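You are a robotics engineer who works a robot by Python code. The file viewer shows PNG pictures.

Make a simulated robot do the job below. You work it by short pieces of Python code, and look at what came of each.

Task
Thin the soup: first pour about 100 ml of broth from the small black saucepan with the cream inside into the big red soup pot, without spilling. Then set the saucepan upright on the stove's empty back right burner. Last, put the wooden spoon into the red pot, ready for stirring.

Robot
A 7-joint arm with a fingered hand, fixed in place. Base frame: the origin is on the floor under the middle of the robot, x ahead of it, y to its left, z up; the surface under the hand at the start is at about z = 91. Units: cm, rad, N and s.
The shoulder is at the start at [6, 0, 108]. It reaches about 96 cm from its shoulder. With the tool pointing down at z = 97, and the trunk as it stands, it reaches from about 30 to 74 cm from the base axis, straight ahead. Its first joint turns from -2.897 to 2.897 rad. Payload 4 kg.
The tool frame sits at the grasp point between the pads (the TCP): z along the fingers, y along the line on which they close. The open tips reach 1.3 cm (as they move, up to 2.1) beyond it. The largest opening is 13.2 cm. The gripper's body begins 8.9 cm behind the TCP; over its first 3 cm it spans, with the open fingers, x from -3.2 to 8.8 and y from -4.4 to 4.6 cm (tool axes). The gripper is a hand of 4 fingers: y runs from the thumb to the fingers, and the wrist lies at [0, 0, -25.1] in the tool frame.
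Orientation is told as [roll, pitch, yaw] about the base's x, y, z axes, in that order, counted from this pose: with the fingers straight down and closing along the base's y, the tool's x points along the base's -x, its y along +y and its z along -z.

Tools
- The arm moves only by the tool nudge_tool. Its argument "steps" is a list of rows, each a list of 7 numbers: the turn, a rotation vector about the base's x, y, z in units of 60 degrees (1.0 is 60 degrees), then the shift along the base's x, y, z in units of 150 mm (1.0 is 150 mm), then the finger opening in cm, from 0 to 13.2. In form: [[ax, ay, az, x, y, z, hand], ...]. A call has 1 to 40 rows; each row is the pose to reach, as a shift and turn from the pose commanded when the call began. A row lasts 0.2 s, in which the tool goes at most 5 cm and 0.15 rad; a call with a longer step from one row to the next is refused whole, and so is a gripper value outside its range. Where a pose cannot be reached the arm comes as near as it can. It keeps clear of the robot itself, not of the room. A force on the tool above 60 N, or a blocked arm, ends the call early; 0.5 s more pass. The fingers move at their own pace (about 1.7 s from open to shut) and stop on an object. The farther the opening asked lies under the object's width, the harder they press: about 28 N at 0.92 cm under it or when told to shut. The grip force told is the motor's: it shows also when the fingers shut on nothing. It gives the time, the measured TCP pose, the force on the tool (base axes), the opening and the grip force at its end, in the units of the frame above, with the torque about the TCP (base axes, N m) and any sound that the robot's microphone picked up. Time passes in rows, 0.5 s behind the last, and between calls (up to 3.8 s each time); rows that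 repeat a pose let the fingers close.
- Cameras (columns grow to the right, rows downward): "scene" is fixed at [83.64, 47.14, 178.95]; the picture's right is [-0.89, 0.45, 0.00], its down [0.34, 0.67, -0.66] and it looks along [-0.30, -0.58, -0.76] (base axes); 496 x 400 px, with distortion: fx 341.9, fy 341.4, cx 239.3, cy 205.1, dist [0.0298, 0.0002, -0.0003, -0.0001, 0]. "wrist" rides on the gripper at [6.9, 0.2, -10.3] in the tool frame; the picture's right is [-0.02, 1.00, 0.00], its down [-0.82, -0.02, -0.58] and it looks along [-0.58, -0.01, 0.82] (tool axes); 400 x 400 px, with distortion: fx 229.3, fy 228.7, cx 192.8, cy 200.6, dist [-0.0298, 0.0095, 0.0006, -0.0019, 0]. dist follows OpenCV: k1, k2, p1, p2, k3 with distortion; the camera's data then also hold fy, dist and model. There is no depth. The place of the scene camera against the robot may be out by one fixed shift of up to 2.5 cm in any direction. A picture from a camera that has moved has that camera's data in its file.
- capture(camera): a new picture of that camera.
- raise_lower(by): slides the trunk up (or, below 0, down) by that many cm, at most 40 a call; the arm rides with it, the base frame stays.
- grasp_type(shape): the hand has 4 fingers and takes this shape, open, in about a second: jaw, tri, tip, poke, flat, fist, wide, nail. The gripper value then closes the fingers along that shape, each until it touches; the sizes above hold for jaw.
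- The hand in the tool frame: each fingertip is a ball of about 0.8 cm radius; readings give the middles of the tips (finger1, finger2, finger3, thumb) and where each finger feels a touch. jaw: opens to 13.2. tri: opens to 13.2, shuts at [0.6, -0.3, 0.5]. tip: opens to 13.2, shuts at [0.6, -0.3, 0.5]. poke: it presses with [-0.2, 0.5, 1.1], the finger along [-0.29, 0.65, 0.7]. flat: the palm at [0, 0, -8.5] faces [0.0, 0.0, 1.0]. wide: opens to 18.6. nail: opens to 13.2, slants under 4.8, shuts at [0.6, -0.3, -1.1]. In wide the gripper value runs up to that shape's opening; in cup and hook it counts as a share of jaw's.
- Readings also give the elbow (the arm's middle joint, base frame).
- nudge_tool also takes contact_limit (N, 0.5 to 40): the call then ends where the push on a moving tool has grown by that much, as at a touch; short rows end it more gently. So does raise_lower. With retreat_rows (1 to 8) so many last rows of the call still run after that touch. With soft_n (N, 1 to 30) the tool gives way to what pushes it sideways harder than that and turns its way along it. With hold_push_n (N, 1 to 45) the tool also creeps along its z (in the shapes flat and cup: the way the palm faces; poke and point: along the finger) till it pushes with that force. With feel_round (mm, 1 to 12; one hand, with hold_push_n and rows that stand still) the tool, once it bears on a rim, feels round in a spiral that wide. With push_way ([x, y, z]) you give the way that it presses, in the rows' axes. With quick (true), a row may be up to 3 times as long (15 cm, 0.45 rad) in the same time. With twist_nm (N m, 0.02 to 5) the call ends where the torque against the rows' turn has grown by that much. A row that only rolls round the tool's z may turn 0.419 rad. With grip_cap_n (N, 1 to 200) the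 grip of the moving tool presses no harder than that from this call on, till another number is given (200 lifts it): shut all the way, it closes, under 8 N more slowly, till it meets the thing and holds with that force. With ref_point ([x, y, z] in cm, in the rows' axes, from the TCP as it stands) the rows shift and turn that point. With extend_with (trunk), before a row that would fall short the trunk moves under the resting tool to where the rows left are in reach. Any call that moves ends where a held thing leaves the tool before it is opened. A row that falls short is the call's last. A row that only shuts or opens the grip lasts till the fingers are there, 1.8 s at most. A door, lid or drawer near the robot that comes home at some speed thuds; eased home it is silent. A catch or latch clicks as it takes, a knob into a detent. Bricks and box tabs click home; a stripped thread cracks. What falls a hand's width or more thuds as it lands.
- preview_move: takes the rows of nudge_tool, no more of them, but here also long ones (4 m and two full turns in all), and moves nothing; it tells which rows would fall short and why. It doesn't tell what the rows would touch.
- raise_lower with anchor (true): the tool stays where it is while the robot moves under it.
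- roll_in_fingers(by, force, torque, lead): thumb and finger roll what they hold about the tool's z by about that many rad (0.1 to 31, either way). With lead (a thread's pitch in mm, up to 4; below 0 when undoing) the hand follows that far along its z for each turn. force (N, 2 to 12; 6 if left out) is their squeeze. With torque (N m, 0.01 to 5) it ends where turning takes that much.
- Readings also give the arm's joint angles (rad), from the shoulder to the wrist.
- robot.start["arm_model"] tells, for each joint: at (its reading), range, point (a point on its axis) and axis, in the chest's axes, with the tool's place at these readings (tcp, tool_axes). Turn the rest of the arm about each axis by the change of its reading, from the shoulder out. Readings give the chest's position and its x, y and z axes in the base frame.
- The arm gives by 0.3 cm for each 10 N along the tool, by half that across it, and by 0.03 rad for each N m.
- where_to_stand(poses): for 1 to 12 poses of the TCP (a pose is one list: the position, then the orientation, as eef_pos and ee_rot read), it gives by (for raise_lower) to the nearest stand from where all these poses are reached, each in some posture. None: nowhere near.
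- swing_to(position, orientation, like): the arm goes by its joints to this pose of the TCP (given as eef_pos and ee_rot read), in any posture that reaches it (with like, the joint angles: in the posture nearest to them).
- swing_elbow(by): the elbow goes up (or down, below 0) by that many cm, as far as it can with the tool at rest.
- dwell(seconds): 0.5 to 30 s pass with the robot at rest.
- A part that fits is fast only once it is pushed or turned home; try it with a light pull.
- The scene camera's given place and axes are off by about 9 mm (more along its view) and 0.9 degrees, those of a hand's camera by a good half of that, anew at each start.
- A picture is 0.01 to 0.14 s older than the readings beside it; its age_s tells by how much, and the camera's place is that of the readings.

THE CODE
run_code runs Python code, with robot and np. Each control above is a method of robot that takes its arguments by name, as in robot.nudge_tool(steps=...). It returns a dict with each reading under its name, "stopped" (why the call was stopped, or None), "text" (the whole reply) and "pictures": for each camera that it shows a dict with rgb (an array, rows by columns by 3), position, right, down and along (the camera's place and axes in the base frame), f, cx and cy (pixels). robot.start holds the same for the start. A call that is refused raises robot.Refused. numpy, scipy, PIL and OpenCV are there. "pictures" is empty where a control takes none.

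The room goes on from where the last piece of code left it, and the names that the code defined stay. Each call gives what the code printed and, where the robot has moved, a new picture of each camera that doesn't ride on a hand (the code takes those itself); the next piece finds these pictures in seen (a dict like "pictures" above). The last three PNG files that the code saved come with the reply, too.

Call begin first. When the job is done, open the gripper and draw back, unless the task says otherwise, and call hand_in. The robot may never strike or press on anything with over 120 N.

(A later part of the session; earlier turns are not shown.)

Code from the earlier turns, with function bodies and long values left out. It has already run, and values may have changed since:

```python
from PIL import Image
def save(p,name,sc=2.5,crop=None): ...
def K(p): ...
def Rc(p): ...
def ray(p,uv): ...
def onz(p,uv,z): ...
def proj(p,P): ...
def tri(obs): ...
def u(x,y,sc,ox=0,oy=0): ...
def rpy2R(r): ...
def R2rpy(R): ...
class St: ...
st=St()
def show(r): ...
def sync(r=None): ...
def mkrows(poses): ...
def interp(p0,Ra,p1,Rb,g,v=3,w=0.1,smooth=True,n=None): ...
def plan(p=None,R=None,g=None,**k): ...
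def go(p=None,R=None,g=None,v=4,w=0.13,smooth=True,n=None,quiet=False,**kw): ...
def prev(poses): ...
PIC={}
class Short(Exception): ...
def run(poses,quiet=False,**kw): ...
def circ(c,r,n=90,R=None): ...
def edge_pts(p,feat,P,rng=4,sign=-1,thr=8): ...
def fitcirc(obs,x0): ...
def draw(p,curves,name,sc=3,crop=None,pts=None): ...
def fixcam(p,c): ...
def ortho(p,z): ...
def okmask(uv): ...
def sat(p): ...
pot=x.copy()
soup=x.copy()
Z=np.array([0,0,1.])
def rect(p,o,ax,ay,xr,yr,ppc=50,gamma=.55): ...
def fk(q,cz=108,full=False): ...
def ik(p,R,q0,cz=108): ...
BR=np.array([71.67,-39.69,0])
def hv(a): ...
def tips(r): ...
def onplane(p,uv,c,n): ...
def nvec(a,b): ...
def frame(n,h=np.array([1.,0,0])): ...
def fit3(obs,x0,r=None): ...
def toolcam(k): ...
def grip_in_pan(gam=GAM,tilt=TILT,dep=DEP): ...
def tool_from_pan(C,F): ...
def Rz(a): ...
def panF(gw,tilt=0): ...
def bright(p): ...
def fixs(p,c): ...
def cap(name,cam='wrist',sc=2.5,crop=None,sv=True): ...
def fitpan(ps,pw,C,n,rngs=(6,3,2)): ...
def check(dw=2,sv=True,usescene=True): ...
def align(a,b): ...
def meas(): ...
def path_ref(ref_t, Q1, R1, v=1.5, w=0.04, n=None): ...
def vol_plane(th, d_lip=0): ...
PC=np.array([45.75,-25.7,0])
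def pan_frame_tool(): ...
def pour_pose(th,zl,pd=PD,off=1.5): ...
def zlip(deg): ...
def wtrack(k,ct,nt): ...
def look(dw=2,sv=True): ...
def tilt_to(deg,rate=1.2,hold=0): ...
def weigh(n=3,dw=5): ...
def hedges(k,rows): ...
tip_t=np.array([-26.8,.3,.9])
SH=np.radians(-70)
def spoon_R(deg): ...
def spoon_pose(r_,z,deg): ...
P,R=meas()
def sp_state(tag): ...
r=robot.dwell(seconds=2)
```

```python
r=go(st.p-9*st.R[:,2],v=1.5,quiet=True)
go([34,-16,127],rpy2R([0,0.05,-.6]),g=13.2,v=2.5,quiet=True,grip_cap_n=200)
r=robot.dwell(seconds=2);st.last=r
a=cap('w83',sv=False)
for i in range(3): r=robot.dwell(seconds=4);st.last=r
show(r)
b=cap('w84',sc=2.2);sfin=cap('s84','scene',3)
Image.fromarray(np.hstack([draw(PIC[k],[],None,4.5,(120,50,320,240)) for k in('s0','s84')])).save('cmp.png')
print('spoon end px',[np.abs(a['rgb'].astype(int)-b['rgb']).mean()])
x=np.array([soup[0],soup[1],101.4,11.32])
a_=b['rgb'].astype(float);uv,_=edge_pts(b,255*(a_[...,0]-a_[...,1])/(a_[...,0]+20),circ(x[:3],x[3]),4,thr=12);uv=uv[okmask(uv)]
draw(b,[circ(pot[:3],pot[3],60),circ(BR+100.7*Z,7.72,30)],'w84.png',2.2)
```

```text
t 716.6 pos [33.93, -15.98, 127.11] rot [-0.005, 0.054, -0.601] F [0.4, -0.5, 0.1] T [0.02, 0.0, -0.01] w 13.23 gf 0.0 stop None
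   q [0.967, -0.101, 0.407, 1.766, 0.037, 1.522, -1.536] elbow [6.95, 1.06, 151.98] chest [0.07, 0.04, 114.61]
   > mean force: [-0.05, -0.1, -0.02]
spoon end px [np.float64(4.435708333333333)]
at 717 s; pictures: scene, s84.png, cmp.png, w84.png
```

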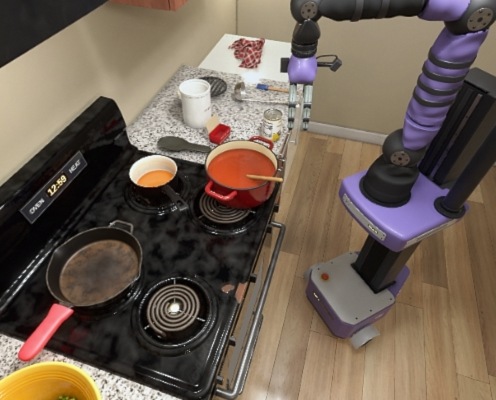

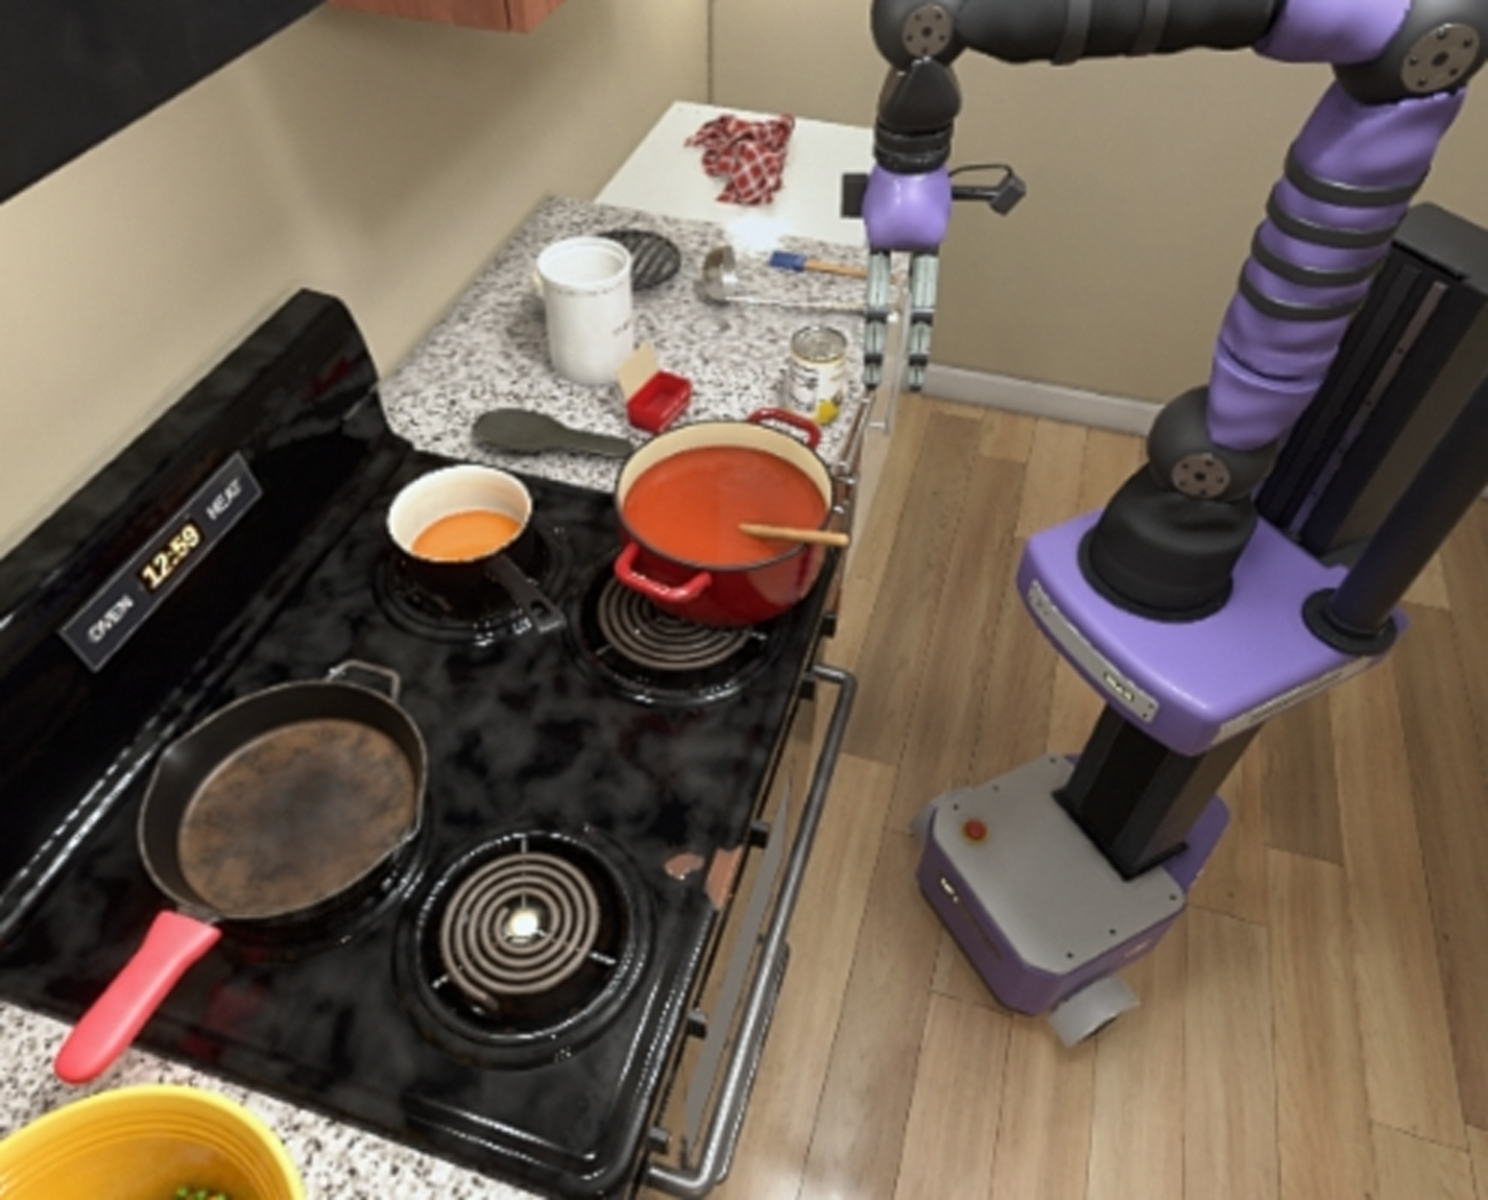

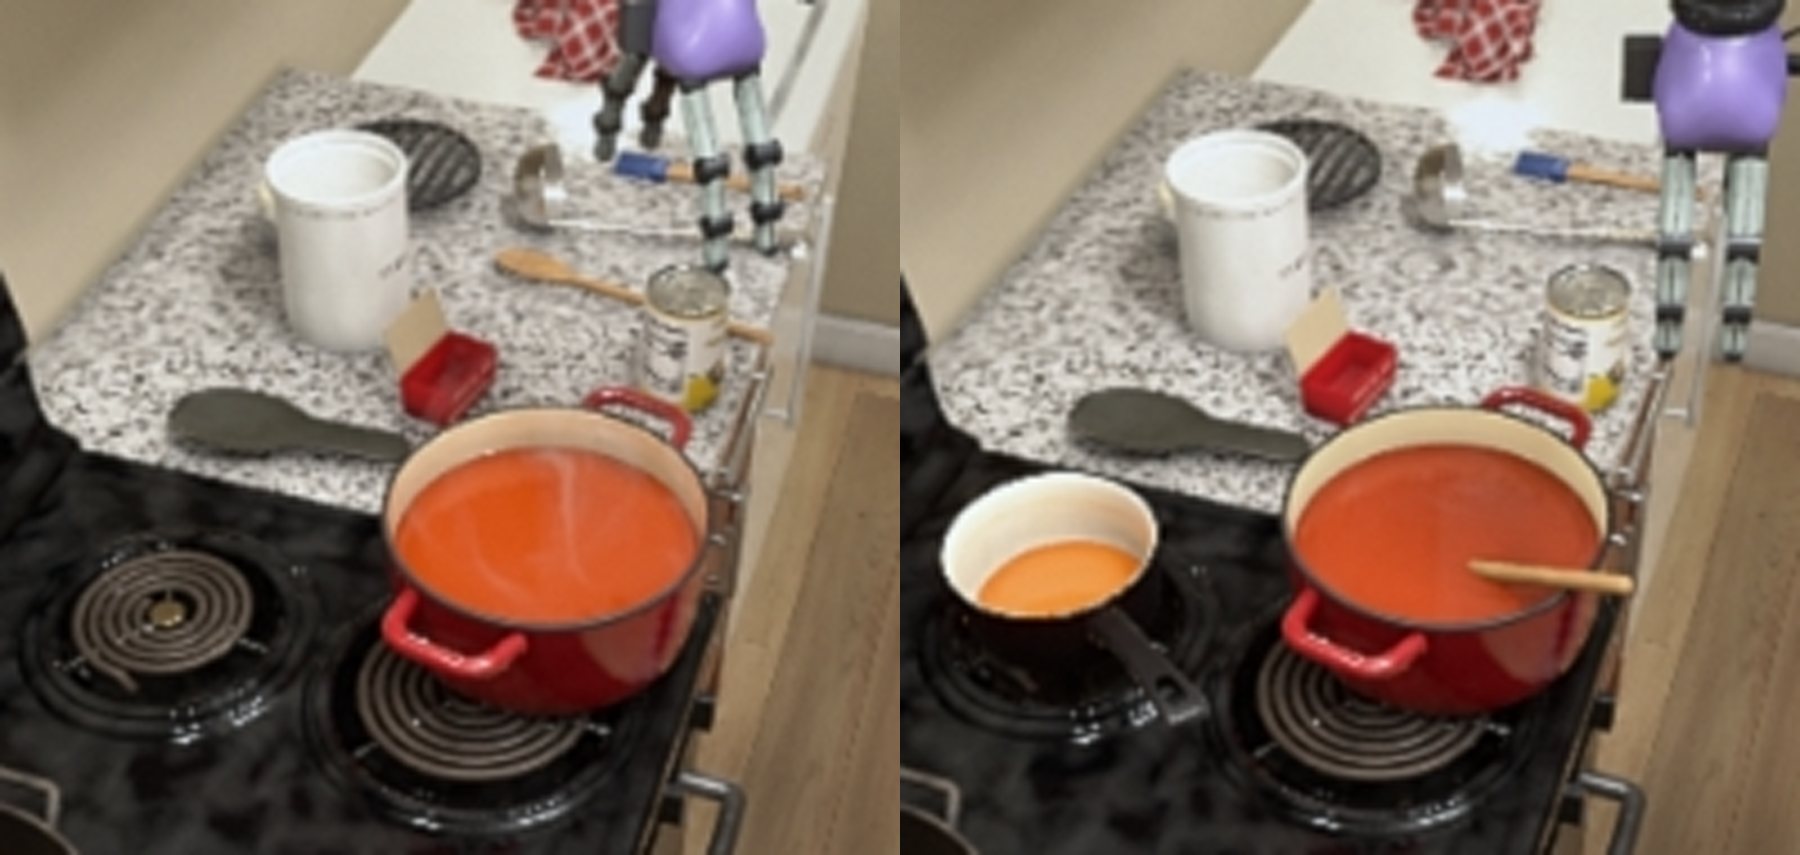

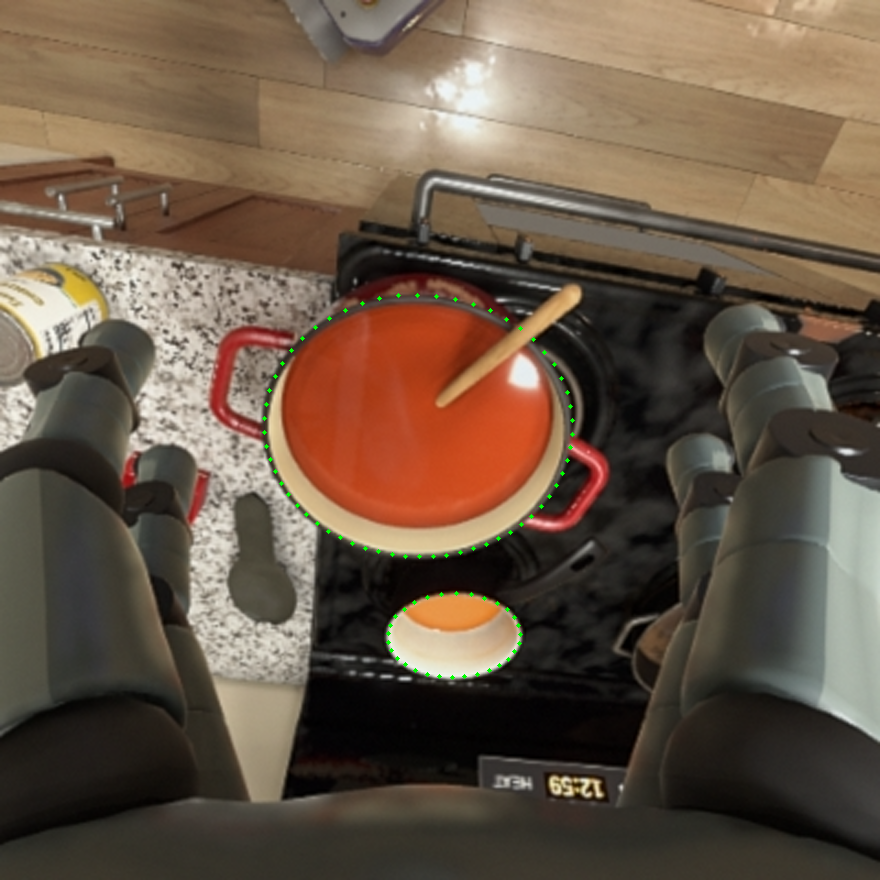

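Request:
hand_in()

```text
Handed in.
```

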